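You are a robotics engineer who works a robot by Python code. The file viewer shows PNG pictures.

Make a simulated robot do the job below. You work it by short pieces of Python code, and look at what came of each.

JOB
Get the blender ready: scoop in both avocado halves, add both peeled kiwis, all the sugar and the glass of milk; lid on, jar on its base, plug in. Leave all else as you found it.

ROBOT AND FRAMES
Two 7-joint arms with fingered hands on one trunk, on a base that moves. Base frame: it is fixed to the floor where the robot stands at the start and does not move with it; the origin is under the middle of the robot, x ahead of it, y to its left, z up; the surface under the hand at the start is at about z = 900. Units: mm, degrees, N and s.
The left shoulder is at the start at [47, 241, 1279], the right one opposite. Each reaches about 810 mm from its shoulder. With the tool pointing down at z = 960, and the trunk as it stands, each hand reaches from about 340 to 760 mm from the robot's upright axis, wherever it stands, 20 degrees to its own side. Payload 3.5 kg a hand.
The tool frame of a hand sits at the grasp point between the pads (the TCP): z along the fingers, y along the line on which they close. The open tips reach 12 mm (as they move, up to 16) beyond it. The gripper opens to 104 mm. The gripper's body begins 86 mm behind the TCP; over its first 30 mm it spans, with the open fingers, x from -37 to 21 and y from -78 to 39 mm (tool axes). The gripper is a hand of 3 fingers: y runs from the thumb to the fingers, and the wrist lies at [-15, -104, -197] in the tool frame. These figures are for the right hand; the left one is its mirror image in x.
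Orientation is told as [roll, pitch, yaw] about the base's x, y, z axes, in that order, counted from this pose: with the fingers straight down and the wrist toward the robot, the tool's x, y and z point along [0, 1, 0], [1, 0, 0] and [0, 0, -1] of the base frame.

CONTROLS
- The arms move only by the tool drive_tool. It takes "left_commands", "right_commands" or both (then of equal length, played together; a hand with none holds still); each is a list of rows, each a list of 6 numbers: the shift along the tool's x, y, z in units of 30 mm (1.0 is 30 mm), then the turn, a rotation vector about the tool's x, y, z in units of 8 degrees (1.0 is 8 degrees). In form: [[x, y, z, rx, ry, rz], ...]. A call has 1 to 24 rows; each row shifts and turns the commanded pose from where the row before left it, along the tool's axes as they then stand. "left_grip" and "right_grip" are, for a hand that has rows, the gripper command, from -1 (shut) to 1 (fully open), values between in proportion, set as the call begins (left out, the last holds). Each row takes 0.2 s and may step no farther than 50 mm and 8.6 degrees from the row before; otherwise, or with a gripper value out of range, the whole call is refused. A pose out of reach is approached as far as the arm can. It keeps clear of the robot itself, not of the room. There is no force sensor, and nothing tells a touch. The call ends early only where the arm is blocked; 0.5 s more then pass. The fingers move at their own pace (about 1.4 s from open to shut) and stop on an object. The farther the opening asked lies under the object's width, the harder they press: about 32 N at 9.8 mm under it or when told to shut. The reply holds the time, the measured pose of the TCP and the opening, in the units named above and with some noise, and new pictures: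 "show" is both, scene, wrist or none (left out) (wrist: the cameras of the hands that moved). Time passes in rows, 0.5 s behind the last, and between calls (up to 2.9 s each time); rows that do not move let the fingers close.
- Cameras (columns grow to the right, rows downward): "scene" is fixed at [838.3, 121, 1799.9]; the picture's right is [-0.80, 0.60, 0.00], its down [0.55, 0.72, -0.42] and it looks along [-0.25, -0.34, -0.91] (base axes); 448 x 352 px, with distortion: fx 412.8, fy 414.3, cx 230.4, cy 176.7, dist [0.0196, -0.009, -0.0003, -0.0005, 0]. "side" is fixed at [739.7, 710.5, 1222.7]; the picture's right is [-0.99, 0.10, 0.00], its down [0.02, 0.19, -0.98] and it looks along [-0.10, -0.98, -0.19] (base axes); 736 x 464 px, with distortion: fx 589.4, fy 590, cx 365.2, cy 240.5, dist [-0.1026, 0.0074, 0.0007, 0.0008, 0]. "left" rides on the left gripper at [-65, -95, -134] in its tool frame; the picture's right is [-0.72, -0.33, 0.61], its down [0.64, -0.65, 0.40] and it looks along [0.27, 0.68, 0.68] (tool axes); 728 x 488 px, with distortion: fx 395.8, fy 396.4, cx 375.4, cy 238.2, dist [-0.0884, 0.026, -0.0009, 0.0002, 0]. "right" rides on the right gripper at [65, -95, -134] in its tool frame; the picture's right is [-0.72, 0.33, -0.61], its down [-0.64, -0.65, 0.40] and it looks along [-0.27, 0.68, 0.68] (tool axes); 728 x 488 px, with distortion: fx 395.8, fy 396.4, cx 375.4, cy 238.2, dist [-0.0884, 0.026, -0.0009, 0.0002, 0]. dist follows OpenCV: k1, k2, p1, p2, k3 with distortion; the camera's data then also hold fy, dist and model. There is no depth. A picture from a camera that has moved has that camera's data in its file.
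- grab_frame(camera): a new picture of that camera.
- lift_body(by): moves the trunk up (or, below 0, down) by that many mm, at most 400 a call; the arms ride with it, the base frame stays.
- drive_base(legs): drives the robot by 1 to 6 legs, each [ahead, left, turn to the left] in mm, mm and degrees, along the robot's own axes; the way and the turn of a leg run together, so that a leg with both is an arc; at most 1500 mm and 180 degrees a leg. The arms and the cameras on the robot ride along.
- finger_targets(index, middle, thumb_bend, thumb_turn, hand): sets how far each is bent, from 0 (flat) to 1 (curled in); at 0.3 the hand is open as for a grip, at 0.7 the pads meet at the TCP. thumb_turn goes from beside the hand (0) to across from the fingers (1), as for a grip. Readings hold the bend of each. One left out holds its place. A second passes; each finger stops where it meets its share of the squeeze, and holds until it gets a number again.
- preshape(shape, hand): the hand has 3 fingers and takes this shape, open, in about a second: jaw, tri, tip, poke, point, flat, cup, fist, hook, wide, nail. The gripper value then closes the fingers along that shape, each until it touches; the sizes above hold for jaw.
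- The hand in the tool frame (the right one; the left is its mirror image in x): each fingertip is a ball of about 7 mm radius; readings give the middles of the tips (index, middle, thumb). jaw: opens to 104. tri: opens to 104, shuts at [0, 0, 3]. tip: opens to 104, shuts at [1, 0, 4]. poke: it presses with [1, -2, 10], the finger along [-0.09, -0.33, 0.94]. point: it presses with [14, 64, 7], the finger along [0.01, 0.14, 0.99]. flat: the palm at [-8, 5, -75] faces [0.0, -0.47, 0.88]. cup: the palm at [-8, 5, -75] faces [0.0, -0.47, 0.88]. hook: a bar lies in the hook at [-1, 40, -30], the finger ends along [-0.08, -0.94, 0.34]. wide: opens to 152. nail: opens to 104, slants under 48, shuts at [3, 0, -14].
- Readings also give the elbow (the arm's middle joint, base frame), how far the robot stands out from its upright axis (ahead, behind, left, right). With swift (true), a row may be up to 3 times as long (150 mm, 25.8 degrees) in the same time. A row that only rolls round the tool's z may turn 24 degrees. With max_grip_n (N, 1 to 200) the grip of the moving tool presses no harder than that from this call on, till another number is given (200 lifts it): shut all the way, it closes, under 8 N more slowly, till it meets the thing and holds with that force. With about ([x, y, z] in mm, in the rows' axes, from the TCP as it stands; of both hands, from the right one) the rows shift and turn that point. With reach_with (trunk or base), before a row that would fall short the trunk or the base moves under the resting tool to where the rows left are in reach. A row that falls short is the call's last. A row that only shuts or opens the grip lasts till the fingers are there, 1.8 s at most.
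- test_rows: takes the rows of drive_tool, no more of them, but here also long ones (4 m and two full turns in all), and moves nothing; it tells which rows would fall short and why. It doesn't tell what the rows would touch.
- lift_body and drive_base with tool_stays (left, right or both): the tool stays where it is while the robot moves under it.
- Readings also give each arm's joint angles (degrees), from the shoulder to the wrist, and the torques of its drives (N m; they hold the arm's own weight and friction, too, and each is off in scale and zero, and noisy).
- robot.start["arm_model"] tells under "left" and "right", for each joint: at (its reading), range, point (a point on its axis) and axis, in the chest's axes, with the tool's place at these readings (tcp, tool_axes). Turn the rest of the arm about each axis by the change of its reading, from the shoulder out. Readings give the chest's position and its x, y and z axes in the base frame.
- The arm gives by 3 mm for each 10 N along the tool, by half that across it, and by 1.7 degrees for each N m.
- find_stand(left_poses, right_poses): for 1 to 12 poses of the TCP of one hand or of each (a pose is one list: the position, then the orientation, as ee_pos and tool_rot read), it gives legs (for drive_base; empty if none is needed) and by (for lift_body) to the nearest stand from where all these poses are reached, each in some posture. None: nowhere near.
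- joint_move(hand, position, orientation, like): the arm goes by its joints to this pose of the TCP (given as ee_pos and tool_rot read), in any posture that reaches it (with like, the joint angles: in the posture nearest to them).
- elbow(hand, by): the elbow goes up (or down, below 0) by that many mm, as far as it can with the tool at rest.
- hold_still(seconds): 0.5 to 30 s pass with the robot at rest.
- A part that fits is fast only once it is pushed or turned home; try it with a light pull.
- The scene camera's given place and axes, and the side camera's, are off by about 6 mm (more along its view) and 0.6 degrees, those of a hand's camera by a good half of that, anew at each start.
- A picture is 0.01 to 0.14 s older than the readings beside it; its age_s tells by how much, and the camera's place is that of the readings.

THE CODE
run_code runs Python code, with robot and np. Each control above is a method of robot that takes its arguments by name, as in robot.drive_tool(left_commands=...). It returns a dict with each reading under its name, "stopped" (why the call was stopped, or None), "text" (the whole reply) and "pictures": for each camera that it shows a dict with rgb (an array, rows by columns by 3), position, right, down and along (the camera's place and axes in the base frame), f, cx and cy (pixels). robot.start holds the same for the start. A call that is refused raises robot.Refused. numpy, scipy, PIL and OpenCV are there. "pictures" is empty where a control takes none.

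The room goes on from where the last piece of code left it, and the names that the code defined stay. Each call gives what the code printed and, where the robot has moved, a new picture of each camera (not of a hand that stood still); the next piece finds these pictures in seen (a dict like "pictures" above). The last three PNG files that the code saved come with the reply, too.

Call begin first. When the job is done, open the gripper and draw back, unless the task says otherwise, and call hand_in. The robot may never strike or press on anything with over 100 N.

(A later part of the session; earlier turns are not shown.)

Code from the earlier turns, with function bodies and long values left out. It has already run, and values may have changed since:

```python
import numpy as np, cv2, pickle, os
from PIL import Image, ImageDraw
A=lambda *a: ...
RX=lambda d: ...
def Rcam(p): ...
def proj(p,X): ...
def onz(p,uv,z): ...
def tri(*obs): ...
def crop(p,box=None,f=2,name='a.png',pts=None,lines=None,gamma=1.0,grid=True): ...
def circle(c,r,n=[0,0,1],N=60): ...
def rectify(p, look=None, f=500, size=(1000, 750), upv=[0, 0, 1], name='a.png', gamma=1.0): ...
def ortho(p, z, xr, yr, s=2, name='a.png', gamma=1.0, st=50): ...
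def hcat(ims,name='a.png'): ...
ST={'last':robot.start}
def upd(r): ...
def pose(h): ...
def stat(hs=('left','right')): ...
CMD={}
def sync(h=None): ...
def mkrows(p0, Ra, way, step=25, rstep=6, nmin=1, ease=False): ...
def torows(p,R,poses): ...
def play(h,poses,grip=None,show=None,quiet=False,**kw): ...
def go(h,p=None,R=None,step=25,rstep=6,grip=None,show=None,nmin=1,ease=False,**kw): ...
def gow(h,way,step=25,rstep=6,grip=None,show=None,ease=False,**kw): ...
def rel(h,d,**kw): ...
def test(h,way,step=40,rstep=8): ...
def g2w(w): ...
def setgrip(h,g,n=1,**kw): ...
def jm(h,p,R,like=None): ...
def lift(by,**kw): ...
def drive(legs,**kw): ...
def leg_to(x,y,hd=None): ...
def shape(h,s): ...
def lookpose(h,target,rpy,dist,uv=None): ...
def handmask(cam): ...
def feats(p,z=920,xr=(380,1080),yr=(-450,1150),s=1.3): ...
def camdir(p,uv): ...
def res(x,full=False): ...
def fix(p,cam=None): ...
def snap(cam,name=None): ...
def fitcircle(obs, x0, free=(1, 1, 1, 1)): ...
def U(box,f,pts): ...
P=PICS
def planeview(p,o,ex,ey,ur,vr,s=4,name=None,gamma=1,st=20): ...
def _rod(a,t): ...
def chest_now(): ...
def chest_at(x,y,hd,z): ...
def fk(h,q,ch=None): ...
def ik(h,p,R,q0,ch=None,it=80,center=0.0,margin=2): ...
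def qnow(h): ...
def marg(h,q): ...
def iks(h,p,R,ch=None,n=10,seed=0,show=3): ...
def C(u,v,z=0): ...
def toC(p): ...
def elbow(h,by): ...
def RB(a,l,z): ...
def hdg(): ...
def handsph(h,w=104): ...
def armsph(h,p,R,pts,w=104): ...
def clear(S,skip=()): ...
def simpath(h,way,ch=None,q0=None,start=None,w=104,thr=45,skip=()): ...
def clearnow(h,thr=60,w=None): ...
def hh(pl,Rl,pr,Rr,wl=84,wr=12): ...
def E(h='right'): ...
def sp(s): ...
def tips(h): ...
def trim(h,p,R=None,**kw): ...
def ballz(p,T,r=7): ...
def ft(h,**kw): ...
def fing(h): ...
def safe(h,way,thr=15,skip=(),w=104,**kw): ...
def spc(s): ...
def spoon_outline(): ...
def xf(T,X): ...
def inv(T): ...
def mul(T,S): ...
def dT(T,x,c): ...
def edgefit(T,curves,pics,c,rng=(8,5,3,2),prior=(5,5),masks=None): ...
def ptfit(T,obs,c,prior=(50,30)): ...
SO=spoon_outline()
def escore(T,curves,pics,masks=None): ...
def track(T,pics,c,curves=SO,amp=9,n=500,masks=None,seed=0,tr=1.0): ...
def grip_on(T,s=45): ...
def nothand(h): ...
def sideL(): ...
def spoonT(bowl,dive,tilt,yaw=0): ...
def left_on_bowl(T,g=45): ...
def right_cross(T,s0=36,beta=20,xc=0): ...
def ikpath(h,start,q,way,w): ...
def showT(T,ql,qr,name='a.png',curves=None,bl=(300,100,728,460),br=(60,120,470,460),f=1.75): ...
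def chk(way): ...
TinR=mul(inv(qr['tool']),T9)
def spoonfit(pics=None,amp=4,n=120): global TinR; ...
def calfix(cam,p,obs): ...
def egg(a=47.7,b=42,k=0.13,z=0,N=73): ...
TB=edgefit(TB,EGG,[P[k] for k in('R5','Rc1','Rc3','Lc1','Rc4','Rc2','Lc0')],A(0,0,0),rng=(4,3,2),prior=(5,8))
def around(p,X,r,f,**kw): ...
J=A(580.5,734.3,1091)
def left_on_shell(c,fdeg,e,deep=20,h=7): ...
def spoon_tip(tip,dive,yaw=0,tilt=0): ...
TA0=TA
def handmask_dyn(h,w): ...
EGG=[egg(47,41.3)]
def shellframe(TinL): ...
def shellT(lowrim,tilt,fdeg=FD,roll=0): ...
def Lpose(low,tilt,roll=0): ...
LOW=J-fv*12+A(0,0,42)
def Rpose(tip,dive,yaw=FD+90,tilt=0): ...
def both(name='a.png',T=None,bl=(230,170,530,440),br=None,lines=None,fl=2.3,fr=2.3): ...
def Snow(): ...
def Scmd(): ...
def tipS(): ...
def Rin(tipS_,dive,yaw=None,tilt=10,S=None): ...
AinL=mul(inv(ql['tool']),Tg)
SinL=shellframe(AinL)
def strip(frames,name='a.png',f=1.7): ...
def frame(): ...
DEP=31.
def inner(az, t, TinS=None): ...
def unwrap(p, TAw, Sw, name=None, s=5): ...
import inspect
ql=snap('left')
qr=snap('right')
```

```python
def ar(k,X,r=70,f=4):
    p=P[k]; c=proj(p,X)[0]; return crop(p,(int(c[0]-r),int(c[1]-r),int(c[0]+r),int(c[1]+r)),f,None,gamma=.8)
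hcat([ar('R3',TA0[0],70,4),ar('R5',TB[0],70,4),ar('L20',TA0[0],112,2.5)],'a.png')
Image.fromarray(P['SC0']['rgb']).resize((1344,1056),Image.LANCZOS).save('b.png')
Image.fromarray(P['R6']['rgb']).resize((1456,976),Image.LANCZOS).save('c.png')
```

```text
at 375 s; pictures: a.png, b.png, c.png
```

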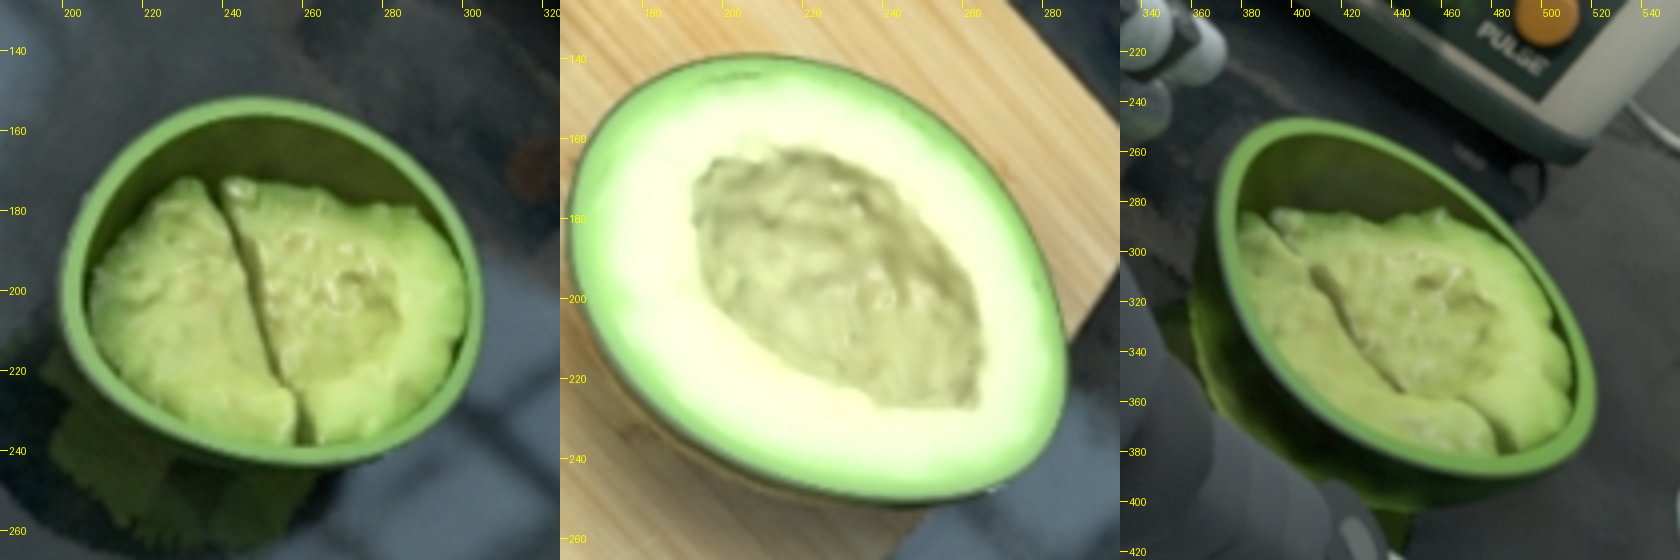

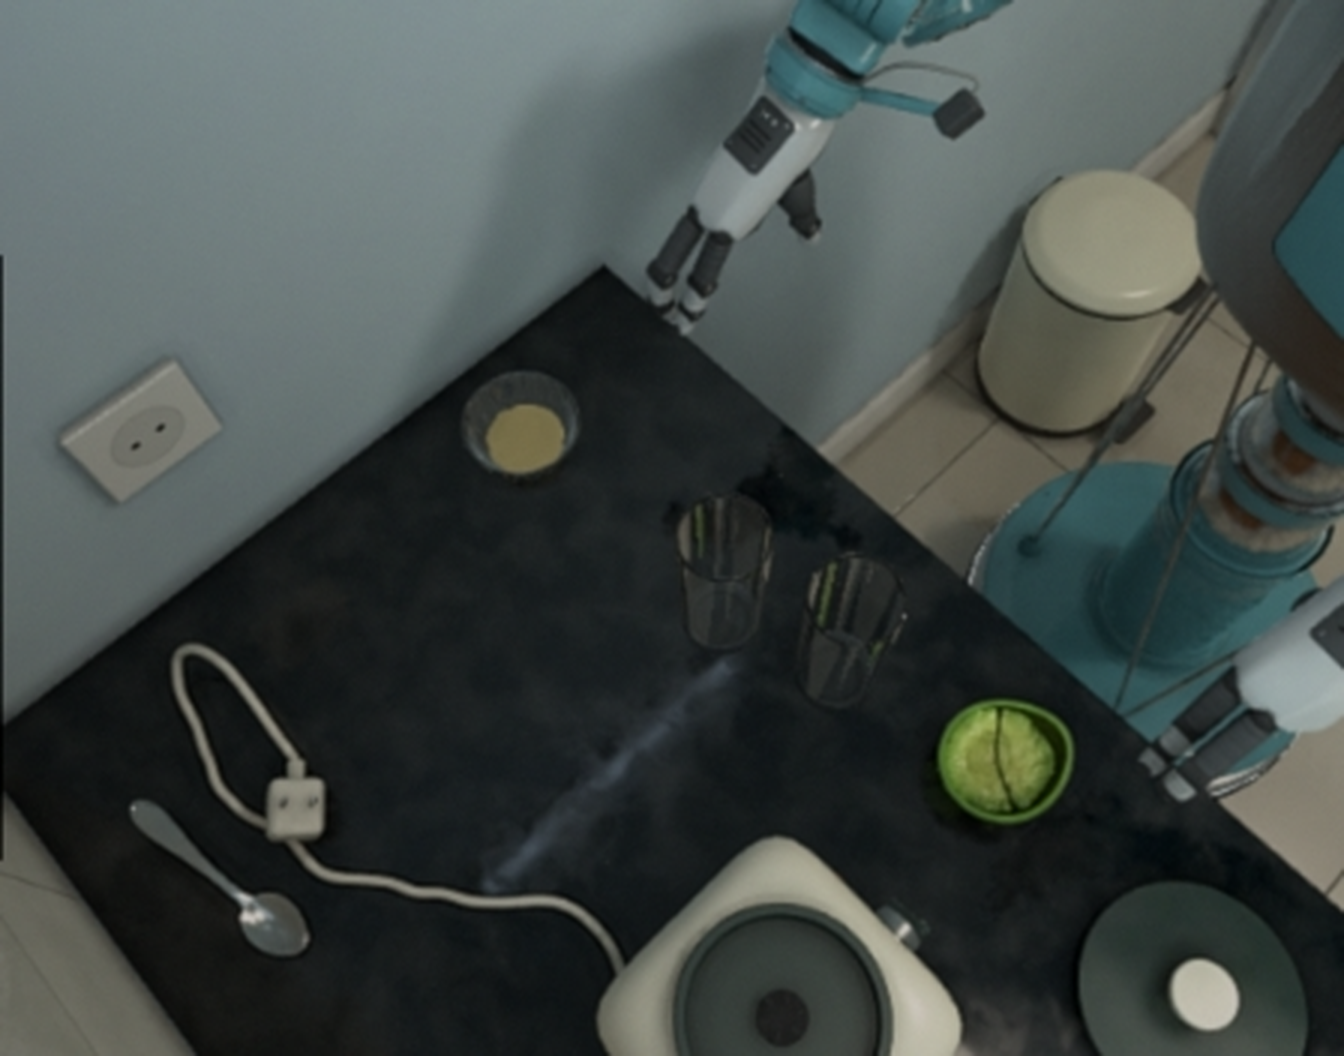

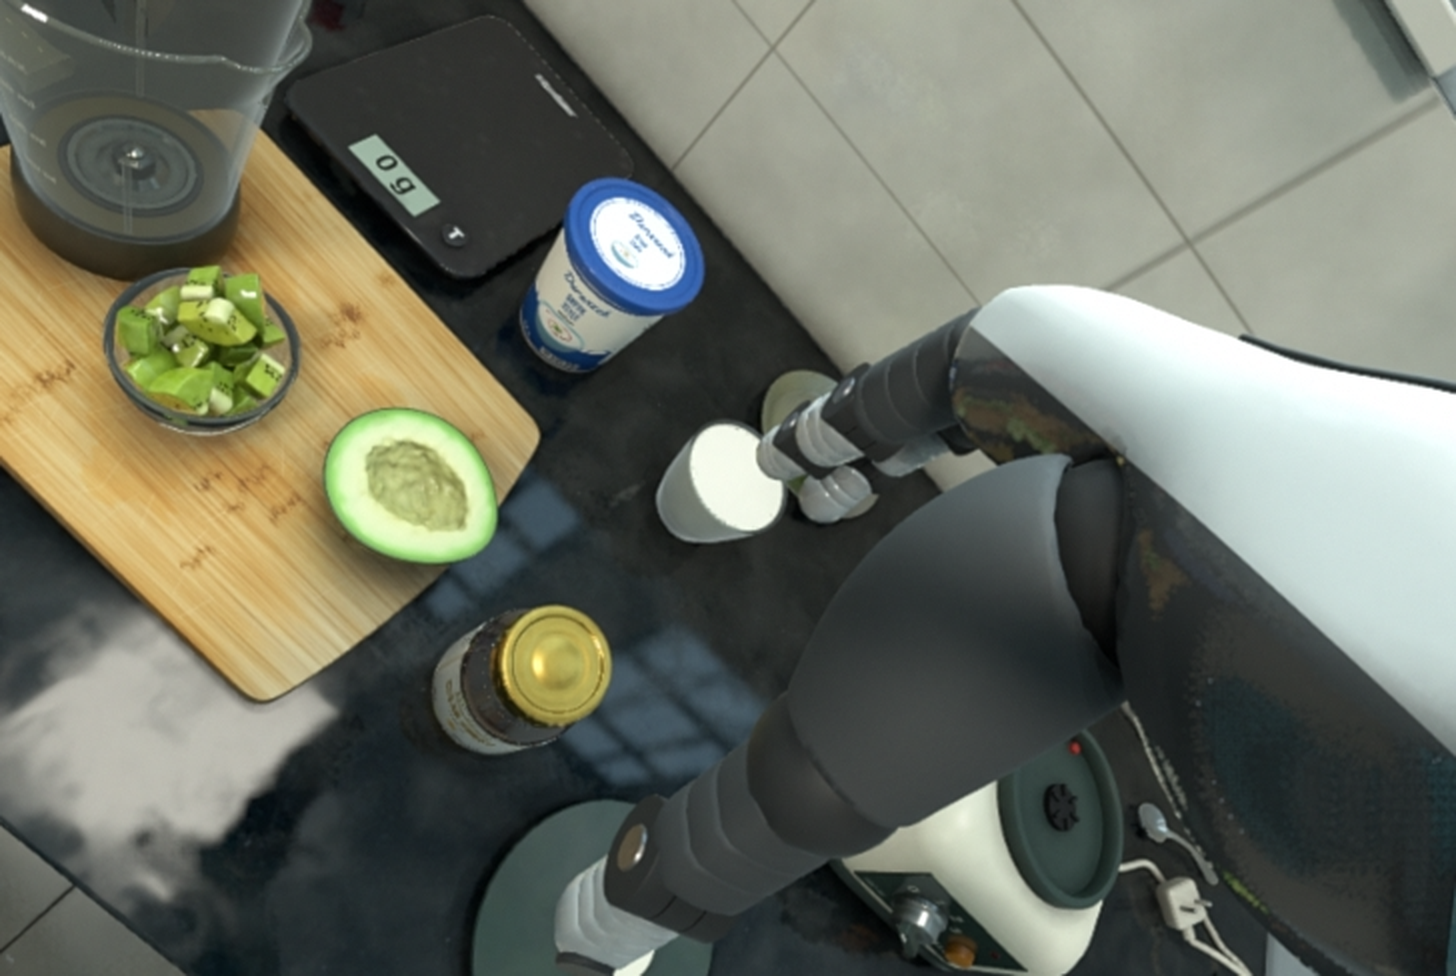

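```python
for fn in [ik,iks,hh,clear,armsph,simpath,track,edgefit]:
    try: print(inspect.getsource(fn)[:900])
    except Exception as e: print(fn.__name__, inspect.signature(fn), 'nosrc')
print(len(EGG),[np.shape(e) for e in EGG],DEP,[np.shape(s) for s in SO])
EinS=mul(inv(SinL),AinL)
for e in EGG[:3]:
    q=xf(EinS,e); az=np.degrees(np.arctan2(q[:,1],q[:,0])); r=np.hypot(q[:,0],q[:,1]); o=np.argsort(az)
    print([ (a,round(float(np.interp(a,az[o],r[o],period=360)),1)) for a in range(-180,180,30)], q[:,2].mean())
print(np.round(SO[0][::4],1)); print(np.round(SO[1][::4],1))
```

```text
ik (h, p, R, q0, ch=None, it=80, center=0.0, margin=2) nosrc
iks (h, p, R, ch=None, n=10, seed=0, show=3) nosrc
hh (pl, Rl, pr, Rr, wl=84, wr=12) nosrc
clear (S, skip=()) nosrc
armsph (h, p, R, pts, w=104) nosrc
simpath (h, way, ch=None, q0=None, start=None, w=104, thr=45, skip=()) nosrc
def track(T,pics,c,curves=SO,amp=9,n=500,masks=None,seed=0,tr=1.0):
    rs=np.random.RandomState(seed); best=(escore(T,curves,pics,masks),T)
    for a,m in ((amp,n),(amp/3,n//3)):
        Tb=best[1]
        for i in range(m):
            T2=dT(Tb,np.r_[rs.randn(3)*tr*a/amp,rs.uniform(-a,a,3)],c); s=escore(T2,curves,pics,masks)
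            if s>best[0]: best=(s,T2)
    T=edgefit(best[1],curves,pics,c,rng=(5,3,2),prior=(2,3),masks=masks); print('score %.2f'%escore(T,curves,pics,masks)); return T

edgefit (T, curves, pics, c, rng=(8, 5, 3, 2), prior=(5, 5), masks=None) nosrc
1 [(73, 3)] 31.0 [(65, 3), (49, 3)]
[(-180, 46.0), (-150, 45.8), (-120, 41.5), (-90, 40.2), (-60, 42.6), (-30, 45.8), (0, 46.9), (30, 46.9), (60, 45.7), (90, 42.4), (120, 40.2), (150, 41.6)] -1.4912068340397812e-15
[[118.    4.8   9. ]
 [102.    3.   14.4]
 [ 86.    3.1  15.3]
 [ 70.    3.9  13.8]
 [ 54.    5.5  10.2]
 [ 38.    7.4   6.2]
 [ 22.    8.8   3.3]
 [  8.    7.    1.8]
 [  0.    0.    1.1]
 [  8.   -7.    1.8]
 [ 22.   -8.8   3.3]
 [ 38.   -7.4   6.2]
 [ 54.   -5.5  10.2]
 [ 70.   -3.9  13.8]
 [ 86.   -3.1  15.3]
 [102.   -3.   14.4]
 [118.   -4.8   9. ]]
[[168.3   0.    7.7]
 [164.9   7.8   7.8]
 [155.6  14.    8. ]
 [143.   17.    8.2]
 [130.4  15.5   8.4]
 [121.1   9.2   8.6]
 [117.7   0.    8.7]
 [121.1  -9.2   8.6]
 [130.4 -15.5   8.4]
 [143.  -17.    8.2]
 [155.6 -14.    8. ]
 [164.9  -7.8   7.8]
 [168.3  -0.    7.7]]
at 375 s; pictures: none, as the robot has not moved
```

```python
def rimr(phi):
    q=xf(mul(inv(SinL),AinL),EGG[0]); az=np.degrees(np.arctan2(q[:,1],q[:,0])); r=np.hypot(q[:,0],q[:,1]); o=np.argsort(az); return float(np.interp(phi,az[o],r[o],period=360))-3.5
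def wallpt(phi,s,off=1.0):
    # s: arc length down the wall from the rim (negative: above the rim)
    r0=rimr(phi); Rr=(r0*r0+DEP*DEP)/(2*DEP); th0=np.arcsin(min(r0/Rr,1)); th=th0-max(s,0)/Rr
    r=(Rr-off)*np.sin(th); z=(Rr-DEP)-(Rr-off)*np.cos(th)
    if s<0: z-=s
    return A(r*np.cos(np.radians(phi)),r*np.sin(np.radians(phi)),z),np.degrees(th)
def spS(tip,phi,delta,tw=0):
    e=A(np.cos(np.radians(phi)),np.sin(np.radians(phi)),0); d=np.radians(delta)
    a=-e*np.cos(d)-A(0,0,1)*np.sin(d); n=-e*np.sin(d)+A(0,0,1)*np.cos(d); R=np.c_[a,np.cross(n,a),n]@RX(tw)
    return (A(tip)-R@A(168,0,7.7),R)
def Rs(tip,phi,delta,S=None,tw=0): return mul(mul(S or Snow(),spS(tip,phi,delta,tw)),inv(TinR))
qr0=qnow('right'); ql0=qnow('left')
for tilt,fd,roll in [(35,-83,0),(50,-83,0),(50,-100,0),(35,-100,0),(50,-100,-15),(60,-100,0)]:
    Sw=shellT(LOW+[0,0,10],tilt,fd,roll); Lp=mul(Sw,inv(SinL)); qL,eL=ik('left',*Lp,ql0)
    print('tilt',tilt,fd,roll,'left',np.round(qL),round(eL,1))
    for phi in (0,30,55):
        out=[]; q=qr0
        for s,dl in ((0,95),(20,78),(45,50)):
            Rp=Rs(wallpt(phi,s)[0],phi,dl,Sw); q,e=ik('right',*Rp,q); out.append((np.round(q).astype(int).tolist(),round(e,1),np.round(hh(*Lp,*Rp)) ))
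        print('   phi',phi,out[0],out[2])
print(robot.start['arm_model']['right'].keys() if isinstance(robot.start['arm_model']['right'],dict) else robot.start['arm_model']['right'])
print([j['range'] for j in robot.start['arm_model']['right']['joints']])
```

```text
tilt 35 -83 0 left [ 70.  28. -70.  88.  54. -50.  71.] 0.0
Traceback (most recent call last):
  File "code94", line 22, in <module>
    Rp=Rs(wallpt(phi,s)[0],phi,dl,Sw); q,e=ik('right',*Rp,q); out.append((np.round(q).astype(int).tolist(),round(e,1),np.round(hh(*Lp,*Rp)) ))
                                                                                                                      ~~~~~~~~^^^^^^^^^^^^^
TypeError: ufunc 'rint' not supported for the input types, and the inputs could not be safely coerced to any supported types according to the casting rule ''safe''
at 375 s; pictures: none, as the robot has not moved
```

```python
print(hh(*pose('left'),*pose('right')))
for tilt,fd,roll in [(35,-83,0),(50,-83,0),(50,-100,0),(35,-100,0),(50,-100,-15),(60,-100,0)]:
    Sw=shellT(LOW+[0,0,10],tilt,fd,roll); Lp=mul(Sw,inv(SinL)); qL,eL=ik('left',*Lp,ql0)
    print('tilt',tilt,fd,roll,'left',np.round(qL),round(eL,1))
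    for phi in (0,30,55):
        out=[]; q=qr0
        for s,dl in ((0,95),(20,78),(45,50)):
            Rp=Rs(wallpt(phi,s)[0],phi,dl,Sw); q,e=ik('right',*Rp,q); out.append((np.round(q).astype(int).tolist(),round(float(e),1),hh(*Lp,*Rp) ))
        print('   phi',phi,out[0],out[2][:2])
print(str(robot.start['arm_model']['right'])[:1200])
```

```text
(181, 'hand8', 'hand8')
tilt 35 -83 0 left [ 70.  28. -70.  88.  54. -50.  71.] 0.0
   phi 0 ([52, 44, -56, 102, 49, 3, -26], 0.0, (94, 'hand12', 'hand6')) ([36, 27, -58, 73, 50, 55, -10], 0.0)
   phi 30 ([69, 36, -76, 64, 13, 56, 9], 0.0, (104, 'hand5', 'hand8')) ([59, 4, -68, 6, 29, 99, 33], 55.0)
   phi 55 ([78, 8, -78, 7, 5, 106, 11], 32.9, (100, 'hand5', 'hand8')) ([64, 3, -72, 7, 20, 113, 37], 153.1)
tilt 50 -83 0 left [ 78.  22. -74.  85.  51. -64.  70.] 0.2
   phi 0 ([44, 44, -55, 96, 48, 21, -19], 0.0, (94, 'hand12', 'hand6')) ([35, 18, -56, 59, 51, 68, 1], 0.1)
   phi 30 ([60, 30, -69, 52, 19, 71, 6], 0.0, (104, 'hand5', 'hand8')) ([51, 7, -63, 22, 32, 98, 29], 85.8)
   phi 55 ([71, 7, -74, 4, 12, 113, 8], 50.4, (100, 'hand5', 'hand8')) ([60, -1, -69, 4, 25, 113, 36], 162.4)
tilt 50 -100 0 left [ 80.  21. -75.  75.  70. -55.  41.] 0.0
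   phi 0 ([13, 9, -13, 112, 64, -12, -76], 0.0, (94, 'hand12', 'hand6')) ([27, 13, -51, 68, 55, 70, -24], 0.0)
   phi 30 ([46, 40, -59, 83, 30, 46, -20], 0.0, (104, 'hand5', 'hand8')) ([52, -2, -59, 4, 38, 105, 19], 43.9)
   phi 55 ([61, 26, -67, 43, 12, 84, -7], 0.1, (100, 'hand5', 'hand8')) ([55, 7, -64, 19, 24, 106, 21], 121.2)
tilt 35 -100 0 left [ 73.  24. -69.  72.  83. -47.  32.] 0.0
   phi 0 ([20, 3, -12, 116, 35, -34, -60], 0.0, (94, 'hand12', 'hand6')) ([23, 19, -45, 84, 53, 50, -36], 0.0)
   phi 30 ([58, 44, -67, 91, 27, 27, -15], 0.0, (104, 'hand5', 'hand8')) ([54, 7, -66, 17, 36, 91, 14], 0.1)
   phi 55 ([69, 32, -75, 56, 7, 67, 1], 0.0, (100, 'hand5', 'hand8')) ([62, 3, -68, 5, 21, 109, 27], 98.4)
tilt 50 -100 -15 left [ 83.  17. -75.  70.  69. -66.  54.] 0.0
   phi 0 ([33, 35, -35, 102, 63, 0, -38], 0.1, (94, 'hand12', 'hand6')) ([26, 19, -49, 76, 59, 55, -14], 0.2)
   phi 30 ([57, 35, -68, 64, 26, 57, 5], 0.0, (104, 'hand5', 'hand8')) ([52, 0, -61, 8, 39, 97, 32], 49.9)
   phi 55 ([69, 8, -72, 4, 15, 107, 12], 34.4, (100, 'hand5', 'hand8')) ([57, -1, -67, 4, 29, 113, 38], 153.2)
tilt 60 -100 0 left [ 84.  18. -78.  75.  64. -62.  44.] 0.0
   phi 0 ([18, 27, -32, 106, 66, 19, -60], 0.0, (94, 'hand12', 'hand6')) ([28, 5, -48, 54, 53, 80, -12], 0.0)
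   phi 30 ([41, 34, -57, 74, 31, 59, -20], 0.1, (104, 'hand5', 'hand8')) ([45, 1, -57, 19, 39, 105, 15], 74.5)
   phi 55 ([61, 13, -63, 17, 15, 104, -8], 0.2, (100, 'hand5', 'hand8')) ([52, 5, -61, 19, 25, 106, 19], 136.3)
{'at': [34.45, 36.64, -11.27, 119.74, 34.62, -101.11, 26.12], 'range': [[-66.0, 170.0], [-23.0, 147.0], [-147.0, 147.0], [2.0, 144.0], [-164.0, 164.0], [-115.0, 115.0], [-172.0, 172.0]], 'point': [[20.0, -173.5, 0.0], [20.0, -240.5, 0.0], [61.1, -294.5, -59.9], [182.0, -416.0, -186.4], [253.4, -390.1, -131.7], [354.6, -308.3, 5.8], [390.9, -308.3, -35.5]], 'axis': [[0.0, -1.0, 0.0], [-0.8247, 0.0, -0.5656], [0.4539, -0.5967, -0.6618], [-0.1698, -0.787, 0.5932], [0.5343, 0.4323, 0.7264], [0.3307, -0.8978, 0.291], [0.6603, -0.0002, -0.751]], 'slides': [False, False, False, False, False, False, False], 'tcp': [473.6, -293.3, -183.0], 'tool_axes': [[-0.0001, 1.0, -0.0004], [0.9972, 0.0001, 0.0754], [0.0754, -0.0004, -0.9972]]}
at 375 s; pictures: none, as the robot has not moved
```

```python
FD=-97; fv=A(np.cos(np.radians(FD)),np.sin(np.radians(FD)),0); LOW=J-12*fv+A(0,0,42)
setgrip('left',-1,n=3,max_grip_n=18); print(pose('left'),ST['last']['left']['opening'] if 'left' in ST['last'] and isinstance(ST['last']['left'],dict) and 'opening' in ST['last']['left'] else '')
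safe('left',[Lpose(LOW,38)],thr=8,w=84,step=12,rstep=4)
S=Snow(); PHI=22
w0,_=wallpt(PHI,-22,3)
p1=Rs(w0+A(25,0,25),PHI/2,75); p2=Rs(w0,PHI,92)
safe('right',[p1,p2],thr=10,w=12,step=15,rstep=5); stat()
ql,qr=both(lines=[xf(mul(pose('right'),TinR),SO[1]),xf(mul(pose('left'),AinL),EGG[0])])
```

```text
left at [ 570.   780.3 1156.6] [-35.8  -1.1   5.2] w 66.1 err [0.69 0.48 0.47] [ 0.26  0.06 -0.23]
(array([ 570. ,  780.3, 1156.6]), array([[-0.06,  1.  ,  0.07],
       [ 0.81,  0.09, -0.58],
       [-0.58,  0.02, -0.81]])) 
left at [ 580.6  780.2 1147.1] [-32.8  -1.   -9. ] w 64.6 err [ 0.03 -0.24 -0.82] [ 0.27  0.02 -0.37]
right at [ 581.9  656.9 1264. ] [-85.  -46.6 120.8] w 0.2 err [-0.9   0.66  0.82] [-0.08  0.28  0.  ]
left [580.6, 780.4, 1147.4] [-32.8, -1.0, -8.9] w 61.1 q [73.0, 24.1, -69.6, 74.2, 74.8, -48.2, 39.6] elb [259.2, 1069.0, 1279.2]
right [581.9, 656.9, 1264.0] [-85.0, -46.6, 120.8] w 0.2 q [50.2, 45.6, -59.9, 94.6, 34.2, 26.2, -17.5] elb [254.7, 285.9, 1223.7]
t 379.4 base [-6.6, 691.4, 6.9] chest [7.8, 698.2, 1365.7]
at 380 s; pictures: scene, right, left, side, a.png
```

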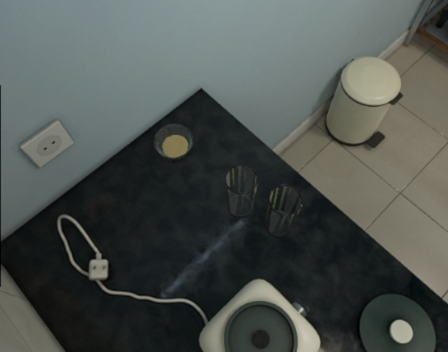

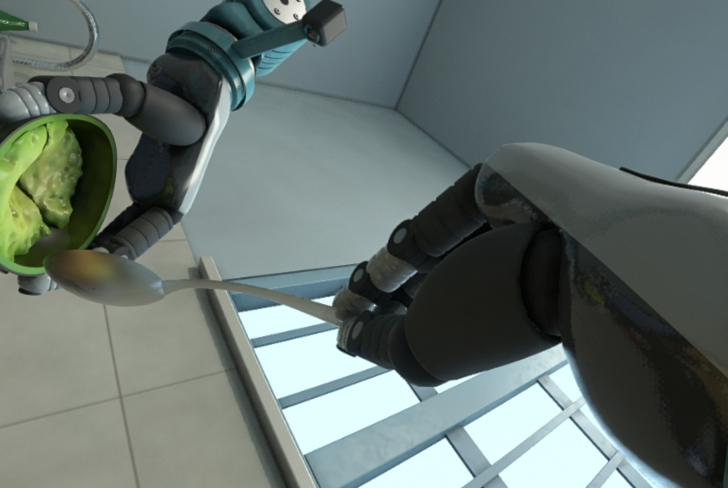

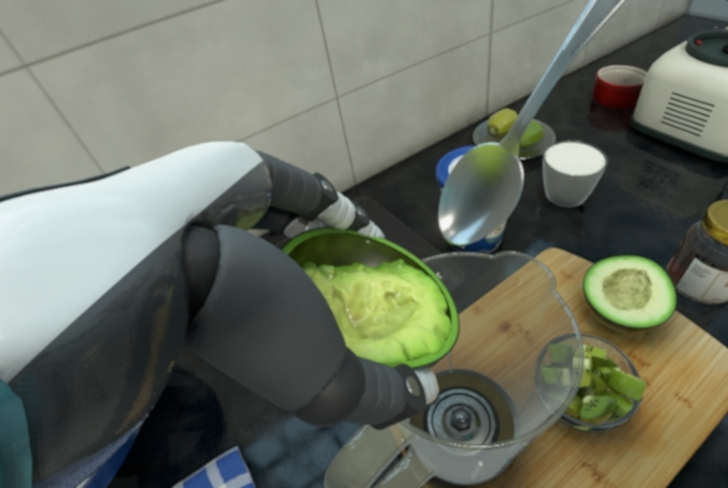

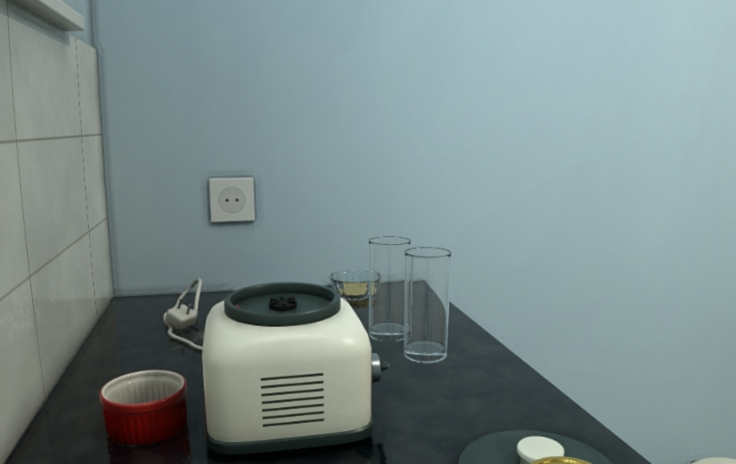

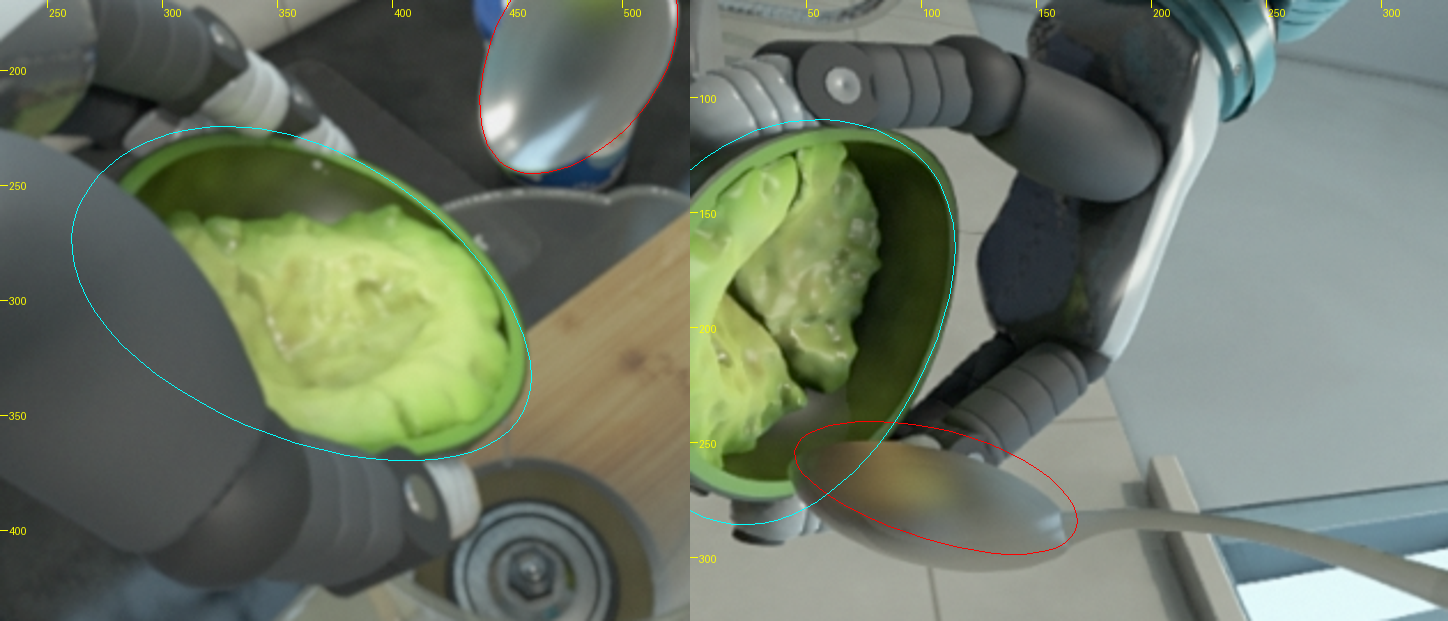

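```python
print(ST['last']['text'][:900])
setgrip('left',-1,n=2,max_grip_n=12); stat()
ql,qr=both(lines=None,bl=(230,170,530,440),br=(0,60,300,330))
P['A_l1']=ql; P['A_r1']=qr
```

```text
clock: 379.4
left_ee_pos: [580.6, 780.4, 1147.4]
left_tool_rot: [-32.8, -1.0, -8.9]
left_gripper_width: 61.1
left_shape: tri
left_bend: [0.41, 0.46, 0.5, 1.0]
left_fingertips: [[-9.5, 43.6, 4.3], [8.6, 38.4, 3.6], [0.3, -34.0, 3.8]]
left_joint angles: [73.0, 24.1, -69.6, 74.2, 74.8, -48.2, 39.6]
left_joint torques: [16.09, 0.13, 6.42, 2.18, 0.16, 0.88, -0.04]
left_elbow: [259.2, 1069.0, 1279.2]
right_ee_pos: [581.9, 656.9, 1264.0]
right_tool_rot: [-85.0, -46.6, 120.8]
right_gripper_width: 0.2
right_shape: tri
right_bend: [0.7, 0.71, 0.7, 1.0]
right_fingertips: [[7.9, 3.1, 4.3], [-9.8, 3.8, 3.5], [0.4, -7.1, 3.1]]
right_joint angles: [50.2, 45.6, -59.9, 94.6, 34.2, 26.2, -17.5]
right_joint torques: [12.07, 3.17, 4.74, 2.45, 0.23, 0.83, 0.15]
right_elbow: [254.7, 285.9, 1223.7]
right joints allow a turn about the tool's z of: [110.0, -100.0]
trunk travel left (down, up): [-459.0, 295.0]
ro
left at [ 580.6  780.4 1147.4] [-32.8  -1.   -8.8] w 59.5 err [ 0.03 -0.04 -0.52] [ 0.27  0.02 -0.17]
left [580.6, 780.4, 1147.4] [-32.8, -1.0, -8.8] w 59.5 q [73.0, 24.1, -69.6, 74.2, 74.8, -48.2, 39.6] elb [259.2, 1069.0, 1279.2]
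right [581.9, 657.1, 1264.0] [-85.1, -46.6, 120.9] w 0.2 q [50.2, 45.6, -59.9, 94.6, 34.2, 26.3, -17.4] elb [259.0, 286.5, 1222.8]
t 383.3 base [-6.6, 691.4, 6.9] chest [7.8, 698.2, 1365.7]
at 383 s; pictures: scene, side, a.png
```

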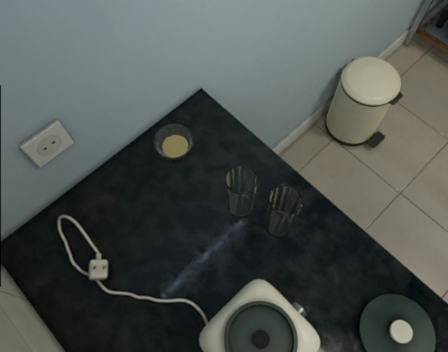

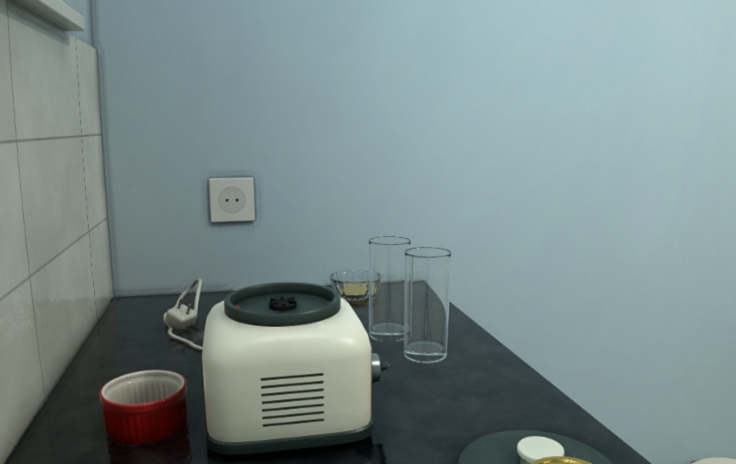

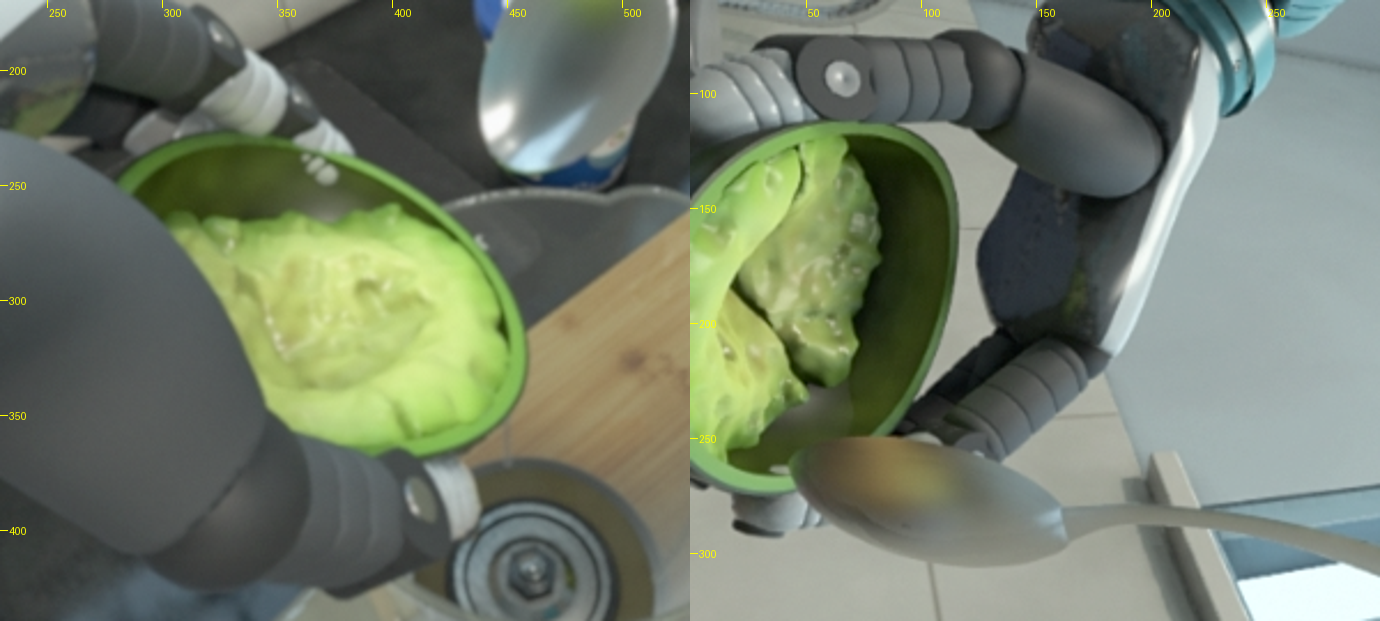

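```python
print([k for k in ST['last'].keys()])
setgrip('left',-1,n=2,max_grip_n=9)
for i in range(3):
    r=robot.hold_still(seconds=0.7); print(r['left_gripper_width'],r['left_fingertips'])
upd(r)
ql=snap('left'); qr=snap('right')
T=track(mul(ql['tool'],AinL),[ql,qr],A(0,0,0),curves=EGG,amp=8,n=400,masks=[nothand('left'),nothand('right')],tr=2.5)
An=mul(inv(ql['tool']),T); print(An,AinL)
Ts,ps=spoonfit('both')
L=[xf(T,EGG[0]),xf(Ts,SO[1])]
hcat([crop(ql,(230,150,530,420),2.3,None,gamma=.8,lines=L),crop(qr,(0,60,300,330),2.3,None,gamma=.8,lines=L)],'a.png')
```

```text
['stopped', 'text', 'clock', 'left_ee_pos', 'left_tool_rot', 'left_gripper_width', 'left_shape', 'left_bend', 'left_fingertips', 'left_joint angles', 'left_joint torques', 'left_elbow', 'right_ee_pos', 'right_tool_rot', 'right_gripper_width', 'right_shape', 'right_bend', 'right_fingertips', 'right_joint angles', 'right_joint torques', 'right_elbow', "left joints allow a turn about the tool's z of", 'trunk travel left (down, up)', 'robot x, y, heading', 'stands out', 'chest position', 'chest axes', 'pictures']
left at [ 580.6  780.4 1147.4] [-32.8  -1.   -8.8] w 60.8 err [ 0.03 -0.04 -0.52] [ 0.27  0.02 -0.17]
61.7 [[-8.8, 43.3, 4.1], [9.0, 37.8, 3.8], [0.4, -33.6, 3.2]]
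61.7 [[-8.8, 43.3, 4.1], [9.0, 37.8, 3.8], [0.4, -33.6, 3.2]]
61.7 [[-8.8, 43.3, 4.1], [9.0, 37.8, 3.8], [0.4, -33.6, 3.2]]
edgefit n 88 med px 0.47
score 5.36
(array([ -6.09,   7.4 , -16.28]), array([[ 0.36, -0.09, -0.93],
       [-0.22, -0.98,  0.01],
       [-0.91,  0.2 , -0.37]])) (array([ -5.08,   5.73, -12.57]), array([[ 0.31, -0.11, -0.95],
       [-0.25, -0.97,  0.03],
       [-0.92,  0.23, -0.32]]))
tip in tool [114.3  -34.38  64.55] normal [0.17 0.97 0.2 ] grip at [33.99 -2.8   8.16] score 6.5
at 390 s; pictures: scene, side, a.png
```

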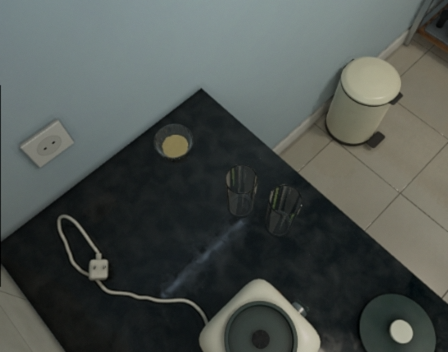

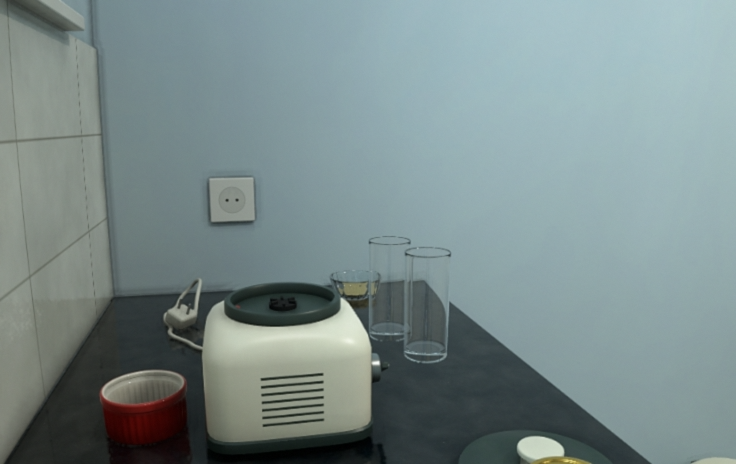

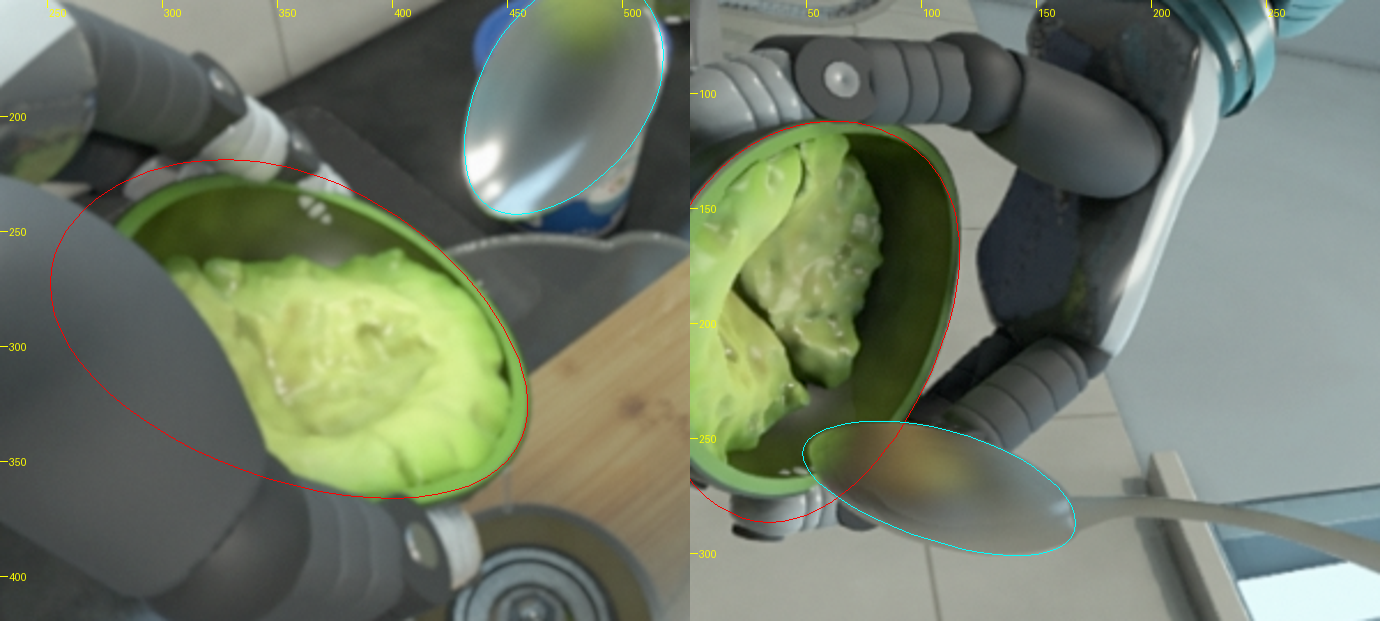

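```python
AinL=An; SinL=shellframe(AinL); S=Snow(); PHI=20
def view(f=2.3,name='a.png',ov=True):
    ql=snap('left'); qr=snap('right'); L=[xf(mul(qr['tool'],TinR),SO[1])] if ov else None
    c=proj(qr,xf(mul(qr['tool'],TinR),A(150,0,7)))[0]
    return ql,qr,L
def vstrip(fr,name='a.png',f=1.8,bl=(290,160,520,400),br=(0,140,230,380)):
    top=hcat([crop(l,bl,f,None,gamma=.8,lines=L) for l,r,L in fr],'t.png'); bot=hcat([crop(r,br,f,None,gamma=.8,lines=L) for l,r,L in fr],'t.png')
    o=Image.new('RGB',(top.width,top.height+bot.height)); o.paste(top,(0,0)); o.paste(bot,(0,top.height)); o.save(name); os.remove('t.png')
fr=[]
for s in (-10,-3,3):
    tp=wallpt(PHI,s,2.5)[0]; Rp=Rs(tp,PHI,92,S)
    go('right',*Rp,step=6); 
    if s==-10: trim('right',*Rp); OFFR=CMD['right'][0]-Rp[0]
    else: go('right',Rp[0]+OFFR,Rp[1],step=6)
    print(s,tipS()); fr.append(view())
vstrip(fr,f=2.3)
```

```text
right at [ 583.8  671.1 1265.7] [-81.1 -43.2 117. ] w 0.2 err [0.28 1.05 1.57] [ 0.02 -0.23 -0.3 ]
right at [ 584.6  668.4 1264.2] [-80.6 -43.6 117.4] w 0.2 err [ 1.36 -0.6   1.64] [0.23 0.04 0.13]
-10 [39.4 14.2 11.7]
right at [ 584.5  673.6 1257.8] [-81.  -43.2 117.1] w 0.2 err [ 0.35 -0.48 -0.64] [-0.01 -0.17 -0.14]
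right at [ 584.   674.6 1257.3] [-81.  -43.2 117.1] w 0.2 err [0.12 1.56 0.43] [-0.01 -0.17 -0.14]
-3 [38.96 14.35  2.67]
right at [ 585.7  678.  1254.3] [-81.  -43.2 117.1] w 0.2 err [ 1.28 -0.15 -0.1 ] [-0.01 -0.17 -0.14]
right at [ 583.9  676.1 1254.1] [-81.  -43.2 117.1] w 0.2 err [-0.25 -1.    1.27] [-0.01 -0.17 -0.14]
3 [39.57 14.01 -0.7 ]
at 395 s; pictures: scene, right, side, a.png
```

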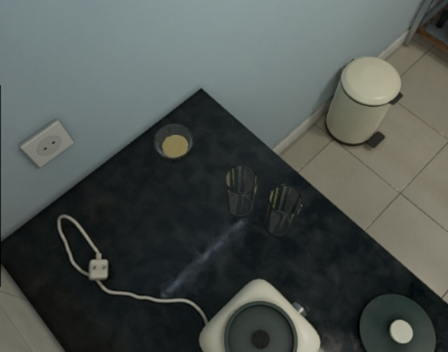

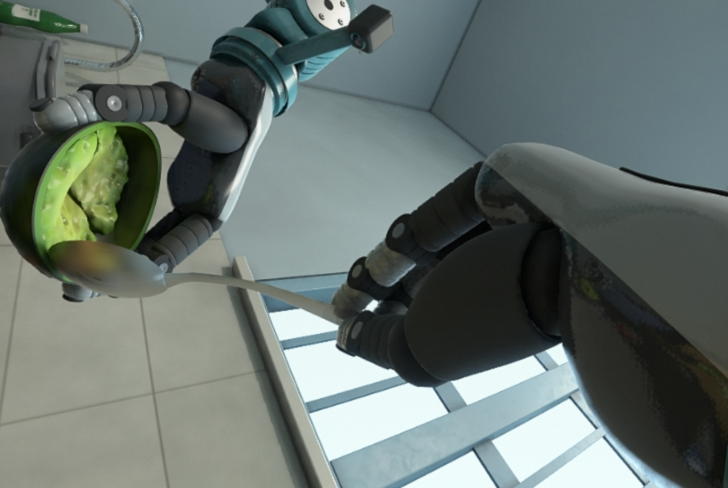

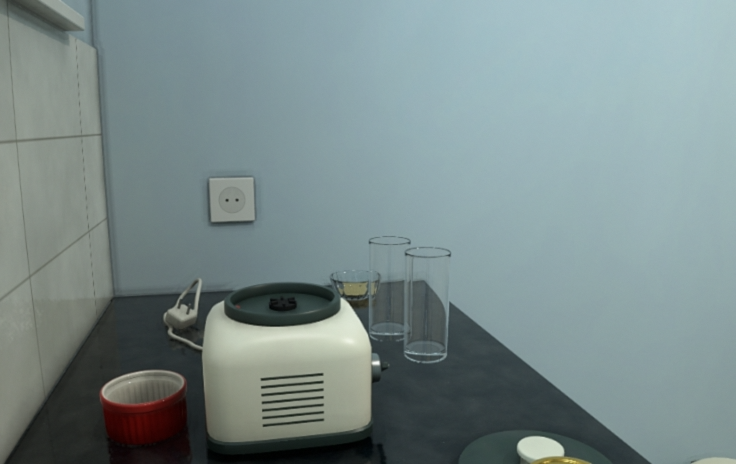

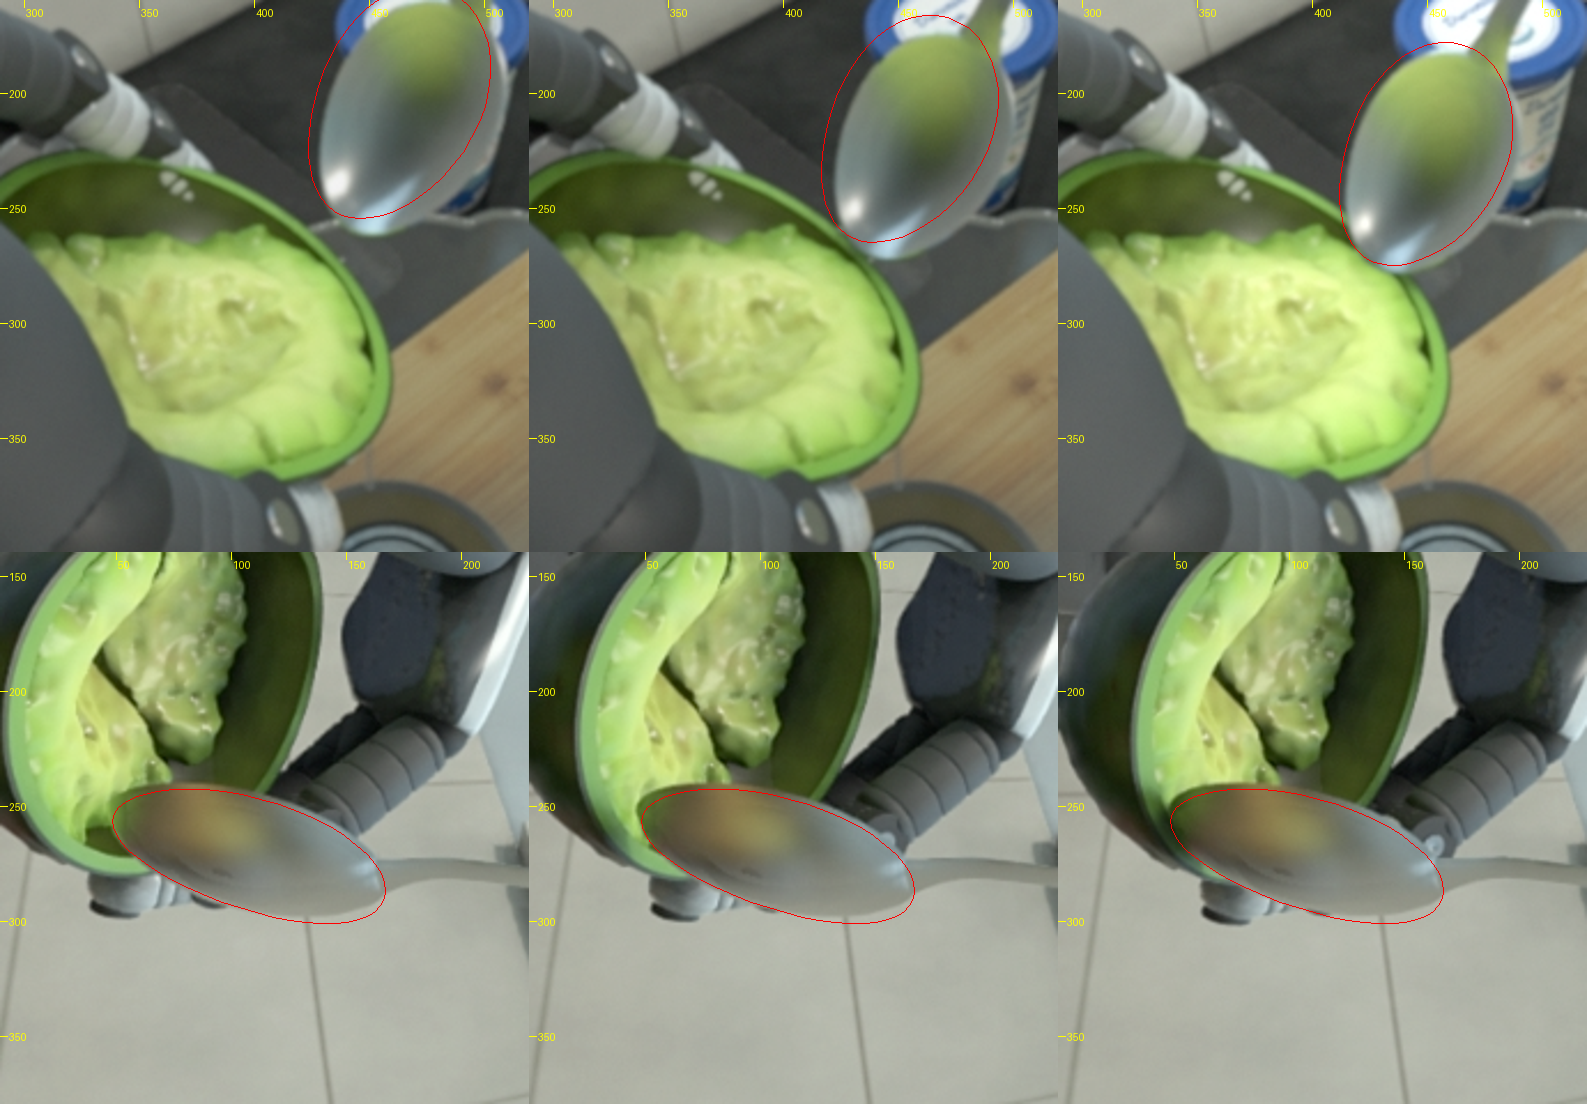

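```python
fr=[]
for s,off,dl in ((4,4,92),(9,4,92),(14,3.5,90),(19,3,88)):
    tp=wallpt(PHI,s,off)[0]; Rp=Rs(tp,PHI,dl,S)
    go('right',Rp[0]+OFFR,Rp[1],step=3)
    print(s,tp,tipS(),ST['last']['left_fingertips'],ST['last']['right_fingertips']); fr.append(view())
vstrip(fr,f=1.9)
```

```text
right at [ 583.4  679.  1254.2] [-81.  -43.2 117.1] w 0.2 err [-0.36  0.34  0.63] [-0.01 -0.17 -0.14]
4 [36.05 13.12 -2.09] [37.23 13.1  -2.25] [[-8.8, 43.3, 4.1], [9.0, 37.8, 3.8], [0.4, -33.6, 3.2]] [[9.3, 2.4, 4.0], [-10.1, 4.2, 1.5], [0.4, -7.1, 3.1]]
right at [ 584.6  682.9 1252.2] [-81.1 -43.2 117.1] w 0.2 err [0.97 0.23 0.8 ] [ 0.02 -0.23 -0.2 ]
9 [34.09 12.41 -6.15] [35.29 13.61 -5.62] [[-8.8, 43.3, 4.1], [9.0, 37.8, 3.8], [0.4, -33.6, 3.2]] [[9.3, 2.4, 4.0], [-10.1, 4.2, 1.5], [0.4, -7.1, 3.1]]
right at [ 585.   683.7 1247.1] [-81.8 -45.2 118. ] w 0.2 err [0.39 0.84 0.38] [ 0.09 -0.03 -0.21]
14 [ 32.11  11.69 -10.26] [ 33.22  11.86 -10.46] [[-8.8, 43.3, 4.1], [9.0, 37.8, 3.8], [0.4, -33.6, 3.2]] [[9.3, 2.4, 4.0], [-10.1, 4.2, 1.5], [-1.5, -7.1, 3.2]]
right at [ 585.5  684.7 1243.9] [-83.  -47.1 119.3] w 0.2 err [0.02 1.31 1.56] [ 0.22 -0.12 -0.2 ]
19 [ 29.7   10.81 -14.16] [ 29.48  10.48 -13.35] [[-8.8, 43.3, 4.1], [10.4, 38.1, 3.9], [0.4, -33.6, 3.2]] [[9.3, 2.8, 2.0], [-10.1, 4.2, 1.5], [-1.5, -7.1, 3.2]]
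at 398 s; pictures: scene, right, side, a.png
```

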